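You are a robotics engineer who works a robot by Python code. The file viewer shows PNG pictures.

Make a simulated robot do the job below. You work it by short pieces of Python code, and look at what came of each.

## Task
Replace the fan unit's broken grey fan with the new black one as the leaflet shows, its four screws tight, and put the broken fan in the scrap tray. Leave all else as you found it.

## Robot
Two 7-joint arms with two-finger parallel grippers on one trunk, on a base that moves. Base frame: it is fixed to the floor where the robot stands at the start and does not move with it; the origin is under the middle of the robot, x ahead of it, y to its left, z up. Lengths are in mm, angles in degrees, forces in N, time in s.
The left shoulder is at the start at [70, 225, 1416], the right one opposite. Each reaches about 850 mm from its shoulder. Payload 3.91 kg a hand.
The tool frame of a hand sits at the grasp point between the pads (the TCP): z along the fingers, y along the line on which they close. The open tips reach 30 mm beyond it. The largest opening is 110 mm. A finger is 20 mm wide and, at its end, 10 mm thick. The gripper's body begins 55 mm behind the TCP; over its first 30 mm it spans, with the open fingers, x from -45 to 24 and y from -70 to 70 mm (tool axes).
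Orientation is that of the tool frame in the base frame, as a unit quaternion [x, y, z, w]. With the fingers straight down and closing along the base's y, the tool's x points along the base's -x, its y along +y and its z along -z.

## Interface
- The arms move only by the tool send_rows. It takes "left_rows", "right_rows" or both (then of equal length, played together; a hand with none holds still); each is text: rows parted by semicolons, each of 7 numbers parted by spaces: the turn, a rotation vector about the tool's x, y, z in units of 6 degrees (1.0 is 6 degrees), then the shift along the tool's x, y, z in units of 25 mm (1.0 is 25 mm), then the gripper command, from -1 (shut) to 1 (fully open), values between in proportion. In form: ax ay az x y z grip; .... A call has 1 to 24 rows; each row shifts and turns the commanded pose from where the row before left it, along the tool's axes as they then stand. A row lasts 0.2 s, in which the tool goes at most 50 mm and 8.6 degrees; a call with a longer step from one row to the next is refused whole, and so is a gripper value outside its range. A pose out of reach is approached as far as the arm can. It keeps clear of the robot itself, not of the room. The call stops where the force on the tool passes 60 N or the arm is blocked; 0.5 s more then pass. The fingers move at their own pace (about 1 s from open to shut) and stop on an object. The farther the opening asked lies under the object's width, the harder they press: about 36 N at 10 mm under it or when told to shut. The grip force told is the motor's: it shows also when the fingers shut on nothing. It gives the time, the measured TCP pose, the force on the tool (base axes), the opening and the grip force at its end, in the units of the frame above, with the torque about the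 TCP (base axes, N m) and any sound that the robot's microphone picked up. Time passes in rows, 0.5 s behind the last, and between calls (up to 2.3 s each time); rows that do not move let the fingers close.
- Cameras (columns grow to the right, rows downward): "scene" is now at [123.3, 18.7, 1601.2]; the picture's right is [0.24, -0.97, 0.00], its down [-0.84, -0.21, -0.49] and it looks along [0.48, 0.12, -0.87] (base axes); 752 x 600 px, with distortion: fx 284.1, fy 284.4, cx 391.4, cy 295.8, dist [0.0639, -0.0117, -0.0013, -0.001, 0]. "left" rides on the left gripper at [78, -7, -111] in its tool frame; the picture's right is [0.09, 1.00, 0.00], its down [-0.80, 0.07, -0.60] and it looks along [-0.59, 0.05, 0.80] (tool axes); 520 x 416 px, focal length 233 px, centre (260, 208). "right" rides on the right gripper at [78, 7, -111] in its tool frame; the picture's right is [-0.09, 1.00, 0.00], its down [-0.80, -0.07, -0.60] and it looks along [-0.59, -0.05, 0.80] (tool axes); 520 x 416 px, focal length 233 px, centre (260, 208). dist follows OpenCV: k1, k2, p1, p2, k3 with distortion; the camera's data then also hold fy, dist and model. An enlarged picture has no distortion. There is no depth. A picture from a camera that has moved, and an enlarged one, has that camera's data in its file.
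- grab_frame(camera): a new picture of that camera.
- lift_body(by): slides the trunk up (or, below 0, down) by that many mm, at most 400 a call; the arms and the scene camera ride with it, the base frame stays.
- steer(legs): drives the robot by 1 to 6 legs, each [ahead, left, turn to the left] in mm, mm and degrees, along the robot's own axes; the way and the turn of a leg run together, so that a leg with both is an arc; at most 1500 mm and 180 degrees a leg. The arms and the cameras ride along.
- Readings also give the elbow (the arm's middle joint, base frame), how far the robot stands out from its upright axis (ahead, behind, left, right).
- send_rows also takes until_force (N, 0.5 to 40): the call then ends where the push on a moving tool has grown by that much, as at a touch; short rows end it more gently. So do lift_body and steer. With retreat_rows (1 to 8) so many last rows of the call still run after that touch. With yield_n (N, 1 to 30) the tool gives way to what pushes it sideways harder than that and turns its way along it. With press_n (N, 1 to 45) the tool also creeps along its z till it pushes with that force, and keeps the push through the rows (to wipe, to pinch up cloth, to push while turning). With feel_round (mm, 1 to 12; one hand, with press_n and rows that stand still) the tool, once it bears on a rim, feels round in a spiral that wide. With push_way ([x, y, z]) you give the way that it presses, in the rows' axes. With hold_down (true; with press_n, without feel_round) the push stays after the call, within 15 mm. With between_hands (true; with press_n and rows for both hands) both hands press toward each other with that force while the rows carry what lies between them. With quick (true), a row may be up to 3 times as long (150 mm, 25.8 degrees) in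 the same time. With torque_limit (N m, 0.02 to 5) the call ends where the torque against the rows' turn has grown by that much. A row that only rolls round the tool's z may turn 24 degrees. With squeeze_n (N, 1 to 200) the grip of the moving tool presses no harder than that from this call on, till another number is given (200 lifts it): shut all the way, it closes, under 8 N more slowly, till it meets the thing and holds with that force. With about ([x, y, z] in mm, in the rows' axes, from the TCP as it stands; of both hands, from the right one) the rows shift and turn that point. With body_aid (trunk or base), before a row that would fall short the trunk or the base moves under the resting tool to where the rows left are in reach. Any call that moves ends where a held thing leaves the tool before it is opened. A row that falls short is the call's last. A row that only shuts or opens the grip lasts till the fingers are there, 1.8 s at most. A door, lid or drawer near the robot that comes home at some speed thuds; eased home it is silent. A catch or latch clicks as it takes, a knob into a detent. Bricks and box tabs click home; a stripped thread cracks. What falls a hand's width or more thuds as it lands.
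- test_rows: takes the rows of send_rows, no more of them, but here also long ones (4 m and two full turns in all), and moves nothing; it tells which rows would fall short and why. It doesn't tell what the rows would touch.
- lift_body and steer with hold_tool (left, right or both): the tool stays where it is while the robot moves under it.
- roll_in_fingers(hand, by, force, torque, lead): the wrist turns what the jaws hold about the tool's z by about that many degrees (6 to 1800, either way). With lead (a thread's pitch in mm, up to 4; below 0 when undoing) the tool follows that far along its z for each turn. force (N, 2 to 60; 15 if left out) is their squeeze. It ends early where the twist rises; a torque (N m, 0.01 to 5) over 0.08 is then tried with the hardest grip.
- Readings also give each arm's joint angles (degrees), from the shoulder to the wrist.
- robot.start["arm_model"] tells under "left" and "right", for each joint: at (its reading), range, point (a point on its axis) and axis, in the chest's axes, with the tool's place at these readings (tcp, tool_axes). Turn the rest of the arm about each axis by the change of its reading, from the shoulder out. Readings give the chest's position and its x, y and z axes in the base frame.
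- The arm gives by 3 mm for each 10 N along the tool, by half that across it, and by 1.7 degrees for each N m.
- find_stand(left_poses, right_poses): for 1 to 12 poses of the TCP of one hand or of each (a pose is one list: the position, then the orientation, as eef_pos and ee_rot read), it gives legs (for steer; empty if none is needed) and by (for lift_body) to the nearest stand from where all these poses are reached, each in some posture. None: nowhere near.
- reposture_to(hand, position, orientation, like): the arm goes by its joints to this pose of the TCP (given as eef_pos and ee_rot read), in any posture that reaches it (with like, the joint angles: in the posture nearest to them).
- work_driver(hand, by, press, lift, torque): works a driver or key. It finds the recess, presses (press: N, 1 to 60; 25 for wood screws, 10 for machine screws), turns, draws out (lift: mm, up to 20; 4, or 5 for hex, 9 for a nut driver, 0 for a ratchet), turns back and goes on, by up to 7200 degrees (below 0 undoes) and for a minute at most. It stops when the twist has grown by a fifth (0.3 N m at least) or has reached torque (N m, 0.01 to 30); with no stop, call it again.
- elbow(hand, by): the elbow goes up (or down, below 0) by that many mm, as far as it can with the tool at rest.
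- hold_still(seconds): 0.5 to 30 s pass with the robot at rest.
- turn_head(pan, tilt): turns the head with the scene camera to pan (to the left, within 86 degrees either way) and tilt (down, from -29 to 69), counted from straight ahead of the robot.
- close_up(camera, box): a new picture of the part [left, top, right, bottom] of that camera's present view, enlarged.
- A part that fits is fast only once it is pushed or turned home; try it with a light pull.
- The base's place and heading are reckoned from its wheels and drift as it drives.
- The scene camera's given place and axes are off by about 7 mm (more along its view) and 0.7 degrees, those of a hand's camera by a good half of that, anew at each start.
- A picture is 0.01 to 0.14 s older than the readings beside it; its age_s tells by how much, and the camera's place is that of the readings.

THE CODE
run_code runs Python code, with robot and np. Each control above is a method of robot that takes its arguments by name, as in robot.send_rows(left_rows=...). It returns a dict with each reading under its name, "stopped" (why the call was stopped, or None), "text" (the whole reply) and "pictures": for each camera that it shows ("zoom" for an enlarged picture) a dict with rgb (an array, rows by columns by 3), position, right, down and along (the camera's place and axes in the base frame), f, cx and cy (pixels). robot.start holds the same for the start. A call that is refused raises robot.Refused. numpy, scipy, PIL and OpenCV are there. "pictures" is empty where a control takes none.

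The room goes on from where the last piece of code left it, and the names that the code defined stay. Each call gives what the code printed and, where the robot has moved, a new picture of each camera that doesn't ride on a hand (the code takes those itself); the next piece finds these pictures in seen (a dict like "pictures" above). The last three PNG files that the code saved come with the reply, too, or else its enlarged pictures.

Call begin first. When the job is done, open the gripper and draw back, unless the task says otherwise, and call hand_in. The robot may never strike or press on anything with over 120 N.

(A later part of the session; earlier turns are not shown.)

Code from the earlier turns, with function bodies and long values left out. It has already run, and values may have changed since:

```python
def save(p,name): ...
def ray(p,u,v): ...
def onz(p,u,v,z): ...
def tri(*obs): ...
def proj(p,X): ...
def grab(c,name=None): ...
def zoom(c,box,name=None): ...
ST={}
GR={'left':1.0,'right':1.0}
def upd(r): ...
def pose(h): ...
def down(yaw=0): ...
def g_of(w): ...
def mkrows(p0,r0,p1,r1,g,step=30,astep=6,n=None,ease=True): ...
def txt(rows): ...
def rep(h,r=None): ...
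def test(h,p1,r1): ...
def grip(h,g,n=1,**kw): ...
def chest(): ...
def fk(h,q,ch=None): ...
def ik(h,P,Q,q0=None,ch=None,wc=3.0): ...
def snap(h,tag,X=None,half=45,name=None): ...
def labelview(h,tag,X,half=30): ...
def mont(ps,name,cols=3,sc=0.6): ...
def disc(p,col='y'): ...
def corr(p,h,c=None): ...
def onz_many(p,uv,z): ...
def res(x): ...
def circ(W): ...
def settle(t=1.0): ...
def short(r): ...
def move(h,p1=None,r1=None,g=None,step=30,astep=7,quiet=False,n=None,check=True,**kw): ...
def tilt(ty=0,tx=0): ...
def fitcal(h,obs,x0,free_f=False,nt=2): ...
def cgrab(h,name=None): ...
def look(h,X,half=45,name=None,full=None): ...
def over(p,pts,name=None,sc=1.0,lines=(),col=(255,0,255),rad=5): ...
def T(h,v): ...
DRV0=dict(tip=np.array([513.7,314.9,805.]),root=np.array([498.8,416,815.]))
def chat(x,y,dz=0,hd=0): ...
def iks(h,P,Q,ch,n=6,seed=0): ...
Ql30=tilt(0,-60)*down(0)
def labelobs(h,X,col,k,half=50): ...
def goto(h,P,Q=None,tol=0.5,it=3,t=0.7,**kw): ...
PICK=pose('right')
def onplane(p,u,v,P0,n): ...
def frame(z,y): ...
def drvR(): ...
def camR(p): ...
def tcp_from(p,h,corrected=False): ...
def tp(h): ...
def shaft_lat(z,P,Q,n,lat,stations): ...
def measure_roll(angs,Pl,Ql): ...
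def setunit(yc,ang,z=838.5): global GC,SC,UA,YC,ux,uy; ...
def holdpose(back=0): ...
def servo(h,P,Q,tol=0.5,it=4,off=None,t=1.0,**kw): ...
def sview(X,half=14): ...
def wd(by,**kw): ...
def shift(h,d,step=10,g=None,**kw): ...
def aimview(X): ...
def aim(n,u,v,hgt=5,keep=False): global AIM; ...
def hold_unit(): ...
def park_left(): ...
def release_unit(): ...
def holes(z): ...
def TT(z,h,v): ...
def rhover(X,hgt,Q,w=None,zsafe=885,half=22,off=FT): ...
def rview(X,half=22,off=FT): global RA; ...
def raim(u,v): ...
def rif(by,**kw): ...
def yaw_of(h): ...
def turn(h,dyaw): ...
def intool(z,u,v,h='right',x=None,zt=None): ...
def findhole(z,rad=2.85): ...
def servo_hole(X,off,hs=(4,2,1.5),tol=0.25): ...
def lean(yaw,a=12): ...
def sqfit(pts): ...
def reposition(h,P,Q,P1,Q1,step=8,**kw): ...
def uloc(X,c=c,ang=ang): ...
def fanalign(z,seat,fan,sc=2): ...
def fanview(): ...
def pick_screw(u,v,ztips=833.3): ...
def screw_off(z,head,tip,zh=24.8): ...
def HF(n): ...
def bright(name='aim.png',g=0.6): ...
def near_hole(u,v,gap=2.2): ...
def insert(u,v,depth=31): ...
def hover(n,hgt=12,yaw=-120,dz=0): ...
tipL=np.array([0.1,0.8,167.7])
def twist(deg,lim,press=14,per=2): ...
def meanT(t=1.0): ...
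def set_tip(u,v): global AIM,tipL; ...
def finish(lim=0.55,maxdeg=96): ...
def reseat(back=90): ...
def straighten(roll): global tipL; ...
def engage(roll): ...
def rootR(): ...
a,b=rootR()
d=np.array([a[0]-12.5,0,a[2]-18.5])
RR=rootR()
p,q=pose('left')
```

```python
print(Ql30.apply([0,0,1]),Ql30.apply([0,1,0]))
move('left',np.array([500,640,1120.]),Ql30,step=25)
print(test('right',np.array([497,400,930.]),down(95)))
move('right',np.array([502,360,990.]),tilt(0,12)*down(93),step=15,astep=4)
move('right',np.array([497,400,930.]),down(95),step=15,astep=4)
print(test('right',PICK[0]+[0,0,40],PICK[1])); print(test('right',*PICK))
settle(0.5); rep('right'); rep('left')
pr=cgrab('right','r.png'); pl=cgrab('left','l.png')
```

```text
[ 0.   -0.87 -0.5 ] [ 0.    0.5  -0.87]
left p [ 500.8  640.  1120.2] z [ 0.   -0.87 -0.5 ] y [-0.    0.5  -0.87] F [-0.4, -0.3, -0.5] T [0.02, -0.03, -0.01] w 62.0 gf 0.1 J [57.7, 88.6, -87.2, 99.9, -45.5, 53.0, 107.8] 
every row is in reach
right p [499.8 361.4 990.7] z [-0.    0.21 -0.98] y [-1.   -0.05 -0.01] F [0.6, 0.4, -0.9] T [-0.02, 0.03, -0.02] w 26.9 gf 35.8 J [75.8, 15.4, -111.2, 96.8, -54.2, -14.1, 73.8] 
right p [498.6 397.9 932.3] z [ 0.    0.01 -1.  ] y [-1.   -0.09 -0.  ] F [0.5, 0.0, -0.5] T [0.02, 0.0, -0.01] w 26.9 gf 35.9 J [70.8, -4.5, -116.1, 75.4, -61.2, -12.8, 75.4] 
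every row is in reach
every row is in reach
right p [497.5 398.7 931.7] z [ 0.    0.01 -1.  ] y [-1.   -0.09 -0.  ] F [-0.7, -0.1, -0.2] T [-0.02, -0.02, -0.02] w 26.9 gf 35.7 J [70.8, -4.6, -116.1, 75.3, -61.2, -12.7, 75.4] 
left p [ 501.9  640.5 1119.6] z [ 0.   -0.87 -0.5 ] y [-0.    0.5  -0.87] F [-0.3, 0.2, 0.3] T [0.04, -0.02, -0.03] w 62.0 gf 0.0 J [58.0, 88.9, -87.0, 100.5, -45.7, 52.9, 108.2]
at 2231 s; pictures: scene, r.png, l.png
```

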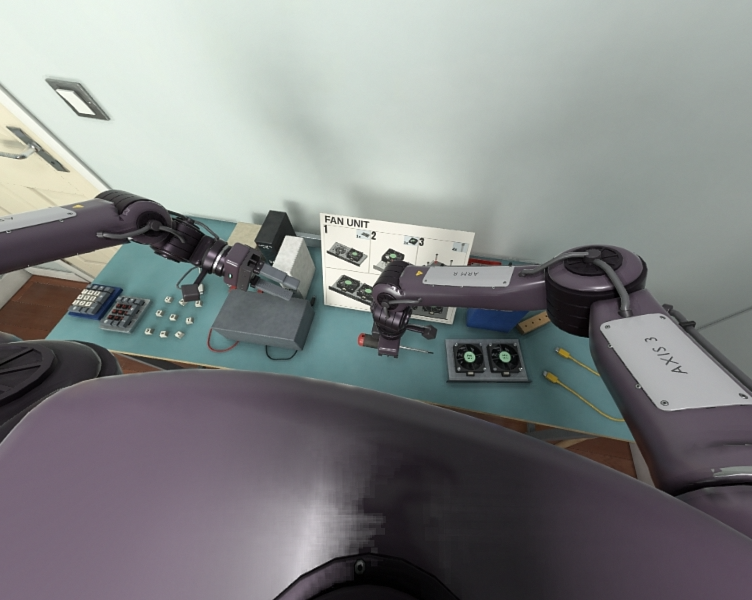

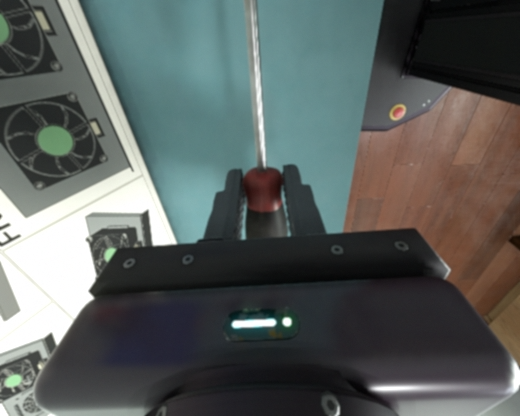

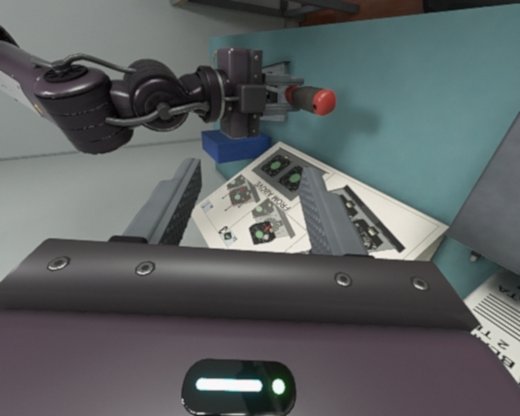

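```python
goto('right',PICK[0]+[0,0,22],PICK[1],step=15,it=2)
rep('left')
p,q=pose('right')
r=shift('right',[0,0,831.5-p[2]],step=2,until_force=3)
settle(0.7); rep('right'); print(ST['right_mean force'])
pr=cgrab('right','r.png'); pl=cgrab('left','l.png')
sview(np.array([498,420,815.]),70)
```

```text
right p [497.3 427.6 854.7] z [-0.  0. -1.] y [-0.99 -0.15  0.  ] F [0.6, -0.4, 0.5] T [0.01, 0.03, 0.0] w 26.9 gf 35.7 J [57.5, -14.3, -118.1, 50.7, -55.7, -13.0, 59.7] 
left p [ 502.   640.3 1119.6] z [ 0.   -0.87 -0.5 ] y [-0.    0.5  -0.87] F [-0.3, -0.2, -0.4] T [0.01, 0.02, -0.04] w 62.0 gf 0.0 J [57.8, 88.6, -87.2, 100.2, -45.3, 52.8, 108.1] 
right p [496.6 425.5 833.1] z [-0.  0. -1.] y [-0.99 -0.15  0.  ] F [-0.3, 0.1, 0.0] T [0.0, -0.02, -0.02] w 26.9 gf 35.5 J [52.5, -15.4, -115.4, 43.3, -54.3, -15.1, 52.9] 
[-0.21, 0.05, -0.01]
at 2239 s; pictures: scene, r.png, l.png
```

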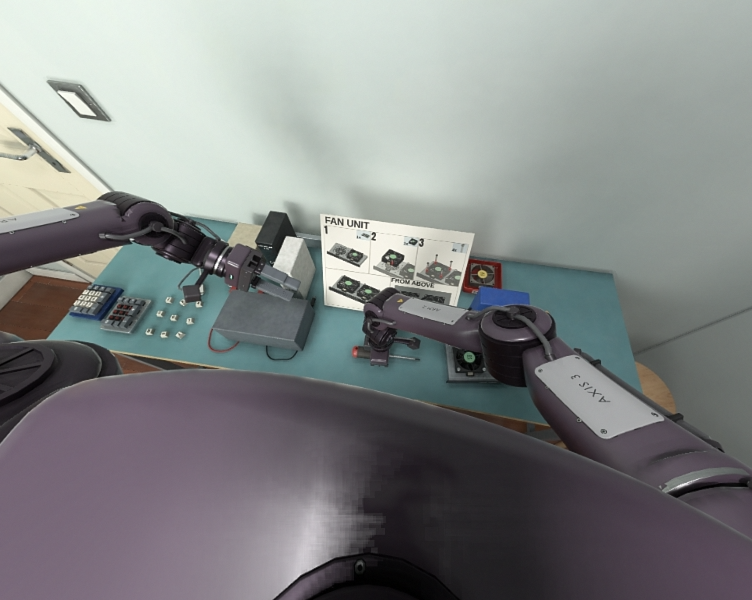

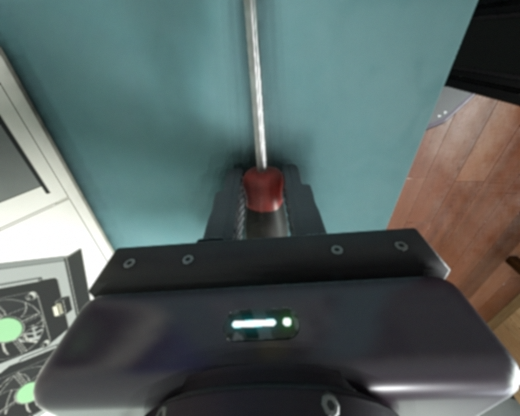

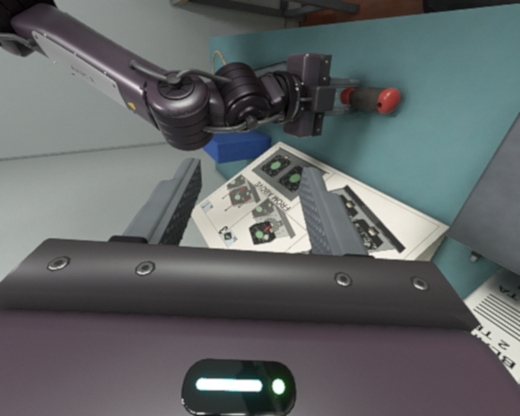

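```python
r=shift('right',[0,0,-4],step=0.7,until_force=2)
settle(0.8); rep('right'); print(ST['right_mean force'])
```

```text
STOP stopped in row 3 (right hand): the force on the tool changed by as much as was asked; the 
right p [496.5 427.4 832.1] z [-0.  0. -1.] y [-0.99 -0.15  0.  ] F [-0.7, 0.0, -0.6] T [0.04, -0.03, -0.03] w 26.9 gf 35.8 J [30.3, -8.1, -68.1, 45.8, -47.8, -55.2, 9.0] 
[0.01, -0.16, 0.13]
at 2242 s; pictures: scene
```

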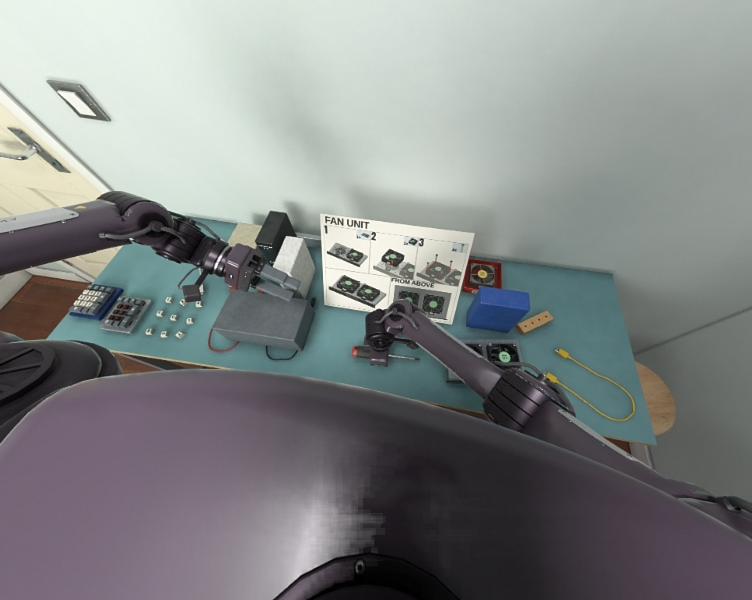

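```python
print(ST['right_elbow'])
grip('right',g_of(34),n=2); settle(0.7)
grip('right',g_of(55),n=2); settle(0.7)
pr=cgrab('right','r0.png')
r=shift('right',[0,0,40],step=8,until_force=5)
r=shift('right',[0,-10,80],step=20)
settle(1.0); rep('right')
pr=cgrab('right','r.png'); pl=cgrab('left','l.png')
```

```text
[357.2, 162.9, 1190.8]
right p [497.  427.2 832. ] z [-0. -0. -1.] y [-0.99 -0.15  0.  ] F [-0.3, 0.0, -0.2] T [0.03, -0.01, 0.04] w 33.9 gf 0.0 J [30.4, -8.2, -68.0, 45.6, -47.8, -55.2, 8.9] 
right p [496.3 427.7 832.2] z [-0. -0. -1.] y [-0.99 -0.15  0.  ] F [-0.1, 0.0, -0.3] T [0.01, -0.01, 0.0] w 55.1 gf 0.2 J [30.3, -8.3, -67.9, 45.6, -47.9, -55.3, 9.0] 
right p [495.  417.2 950.3] z [ 0.  0. -1.] y [-0.99 -0.15 -0.  ] F [0.3, -0.3, -0.6] T [-0.04, -0.02, 0.01] w 55.1 gf 0.2 J [64.4, -4.5, -104.4, 72.7, -70.4, -21.1, 67.5]
at 2251 s; pictures: scene, r0.png, r.png, l.png
```

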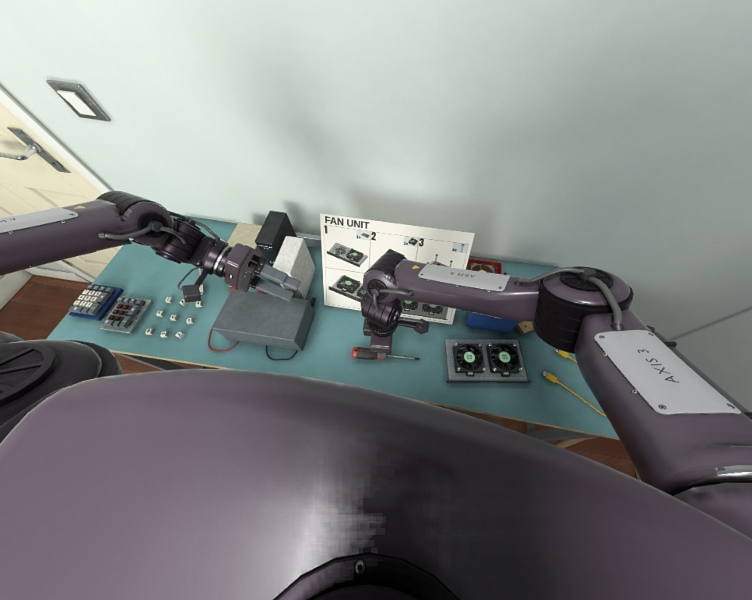

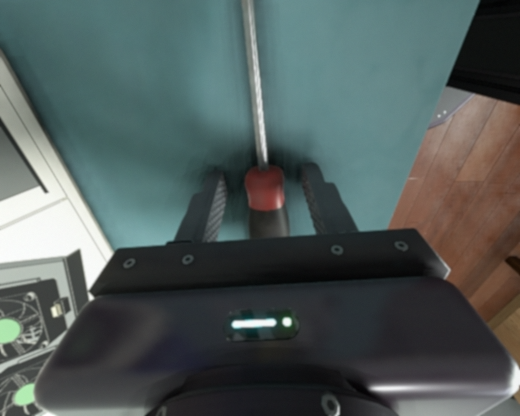

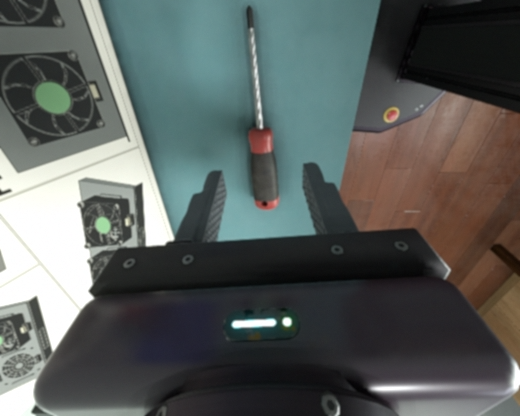

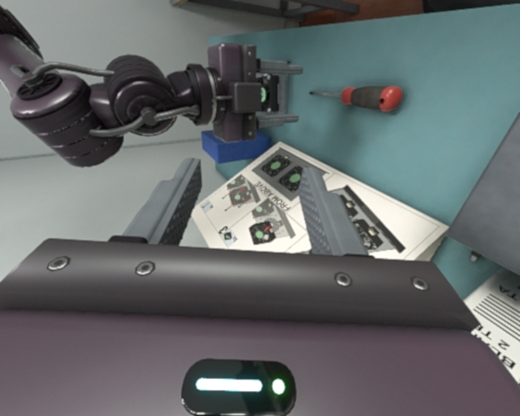

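```python
over(pr,[DRV0['tip'],DRV0['root']],'drv.png',1.5)
GR['right']=1
move('right',np.array([490,330,1030.]),down(95),step=25)
move('right',np.array([500,170,1030.]),tilt(0,25)*down(92),step=25)
settle(0.8); rep('right')
pr=cgrab('right','r.png')
```

```text
right p [ 493.4  331.2 1031. ] z [ 0. -0. -1.] y [-1.   -0.09 -0.  ] F [0.1, -0.3, 0.1] T [-0.02, 0.01, -0.01] w 110.2 gf 0.1 J [80.9, 12.1, -108.2, 100.5, -71.6, -12.7, 82.3] 
right p [ 497.   168.9 1029.2] z [-0.01  0.42 -0.91] y [-1.   -0.04 -0.01] F [0.5, 0.0, -0.3] T [-0.01, 0.01, 0.0] w 110.2 gf 0.1 J [77.4, 61.8, -111.0, 115.5, -43.9, -1.6, 44.0] 
right p [ 498.4  168.5 1029.4] z [-0.01  0.42 -0.91] y [-1.   -0.04 -0.01] F [0.0, -0.8, 0.9] T [0.02, -0.03, -0.01] w 110.2 gf 0.2 J [77.4, 61.7, -111.0, 115.4, -44.0, -1.7, 44.1] 
at 2256 s; pictures: scene, drv.png, r.png
```

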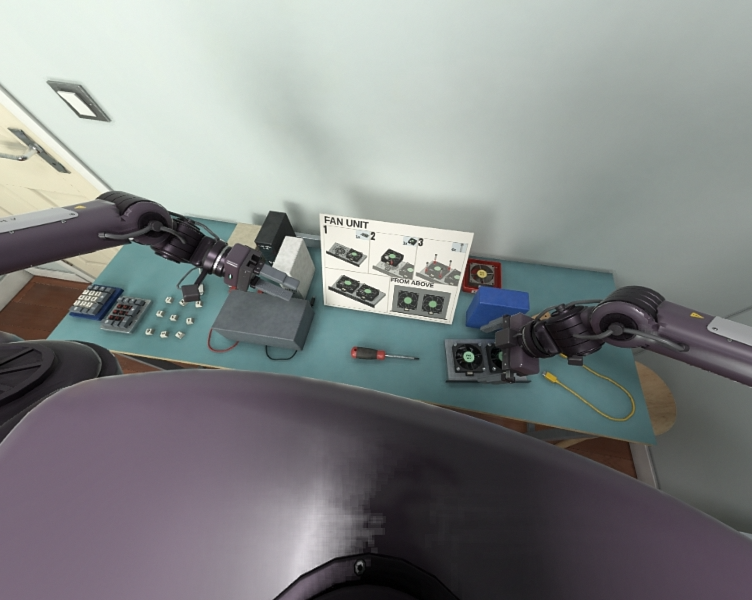

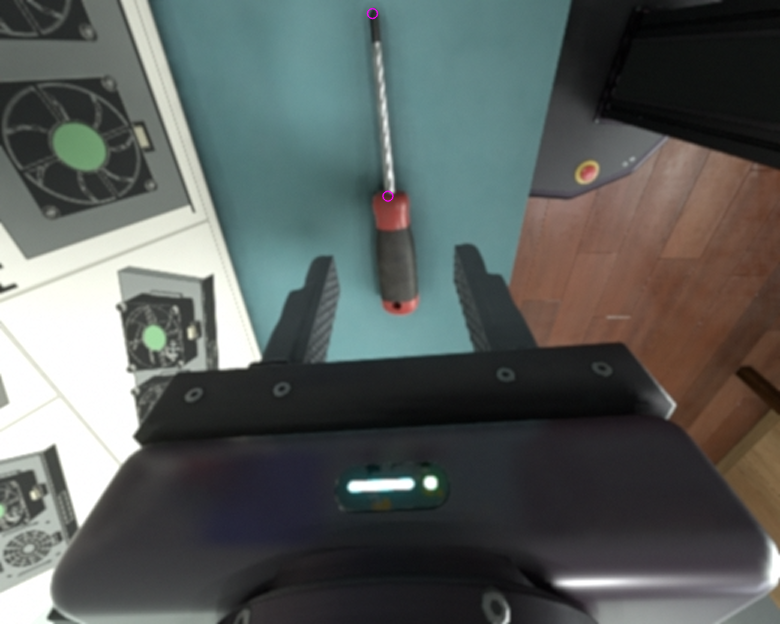

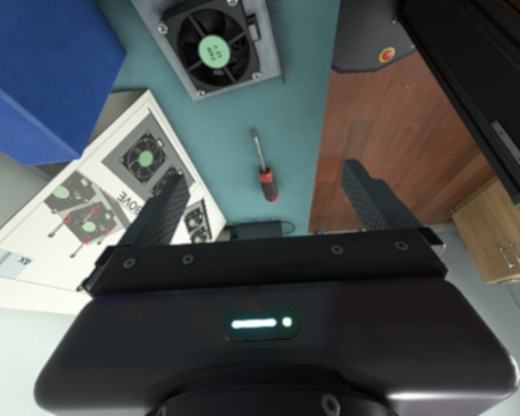

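```python
move('right',np.array([500,50,1010.]),tilt(0,20)*down(95),step=25)
settle(0.8)
z=look('right',np.array([545,170,840.]),85,'fan.png')
move('right',np.array([430,-30,1120.]),tilt(-10,20)*down(100),step=25)
GR['left']=1
move('left',np.array([430,660,1180.]),Ql30,step=25)
settle(1.0); rep('left'); rep('right')
a=zoom('scene',[420,235,570,395],'bench.png')
b=zoom('scene',[310,200,480,336],'leaflet.png')
```

```text
right p [ 498.1   52.3 1011.5] z [ 0.01  0.34 -0.94] y [-1.   -0.07 -0.03] F [0.0, -0.7, -0.8] T [0.02, 0.01, -0.08] w 110.2 gf 0.0 J [79.5, 73.5, -114.3, 109.6, -47.0, 3.1, 26.5] 
right p [ 433.9  -31.4 1117. ] z [ 0.16  0.34 -0.93] y [-0.96 -0.16 -0.23] F [-0.6, -0.3, -0.8] T [0.0, -0.03, -0.02] w 110.2 gf 0.0 J [87.2, 109.0, -104.0, 127.5, -61.3, 7.5, 4.6] 
left p [ 429.3  661.7 1183. ] z [ 0.   -0.87 -0.5 ] y [-0.    0.5  -0.87] F [-0.2, 0.6, -0.1] T [0.01, -0.01, -0.02] w 109.7 gf 0.1 J [57.5, 106.4, -82.8, 113.4, -51.1, 57.8, 105.3] 
left p [ 429.8  661.8 1182.8] z [ 0.   -0.87 -0.5 ] y [-0.    0.5  -0.87] F [-0.5, 0.7, -0.5] T [-0.01, -0.01, 0.0] w 109.7 gf 0.1 J [57.5, 106.4, -82.8, 113.3, -51.1, 57.8, 105.3] 
right p [ 432.6  -32.5 1118.1] z [ 0.16  0.34 -0.93] y [-0.96 -0.17 -0.23] F [-0.3, -0.2, -0.4] T [-0.05, -0.01, 0.02] w 110.2 gf 0.1 J [87.3, 109.0, -103.7, 127.6, -61.6, 7.7, 4.7]
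at 2264 s; pictures: scene, fan.png, bench.png, leaflet.png
```

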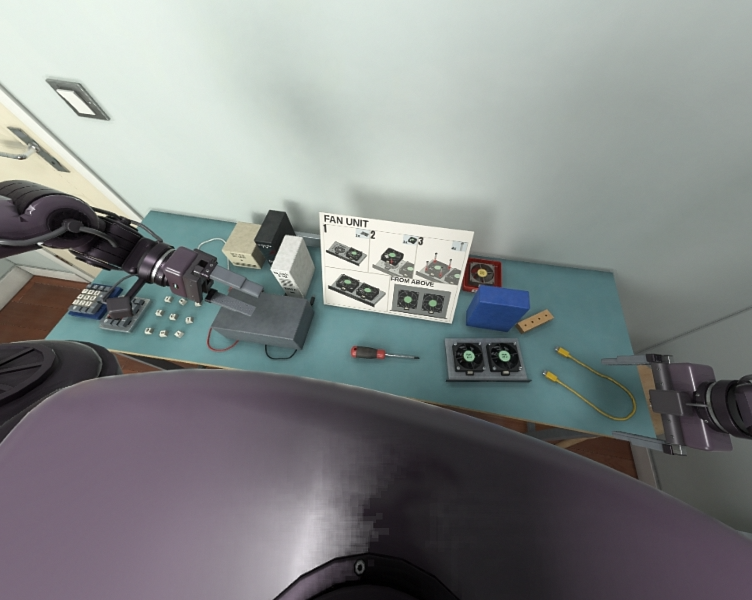

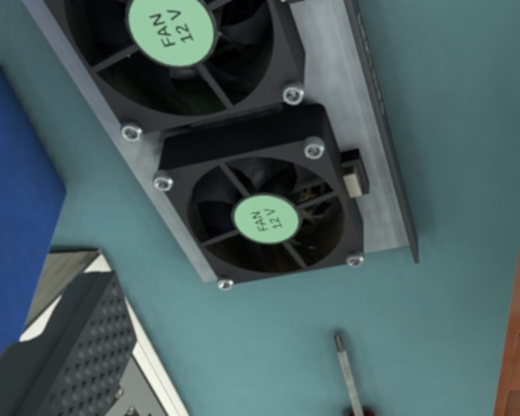

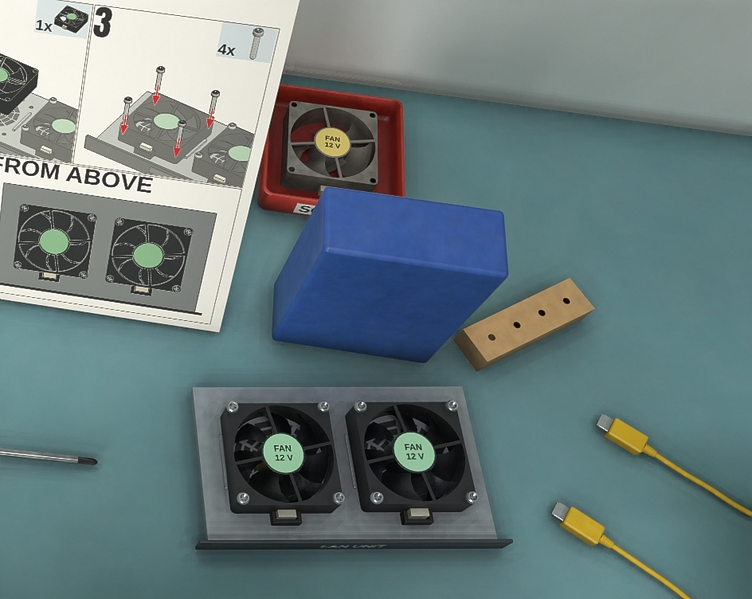

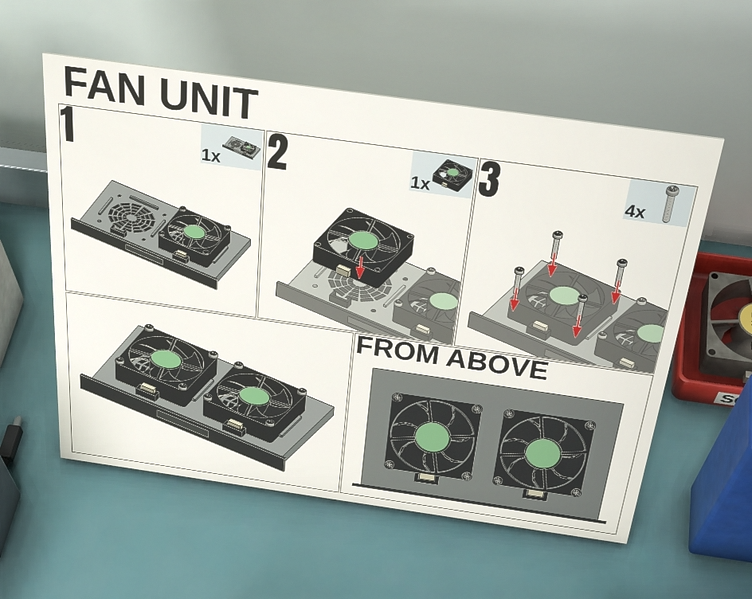

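Request:
hand_in()

```text
Handed in.
```

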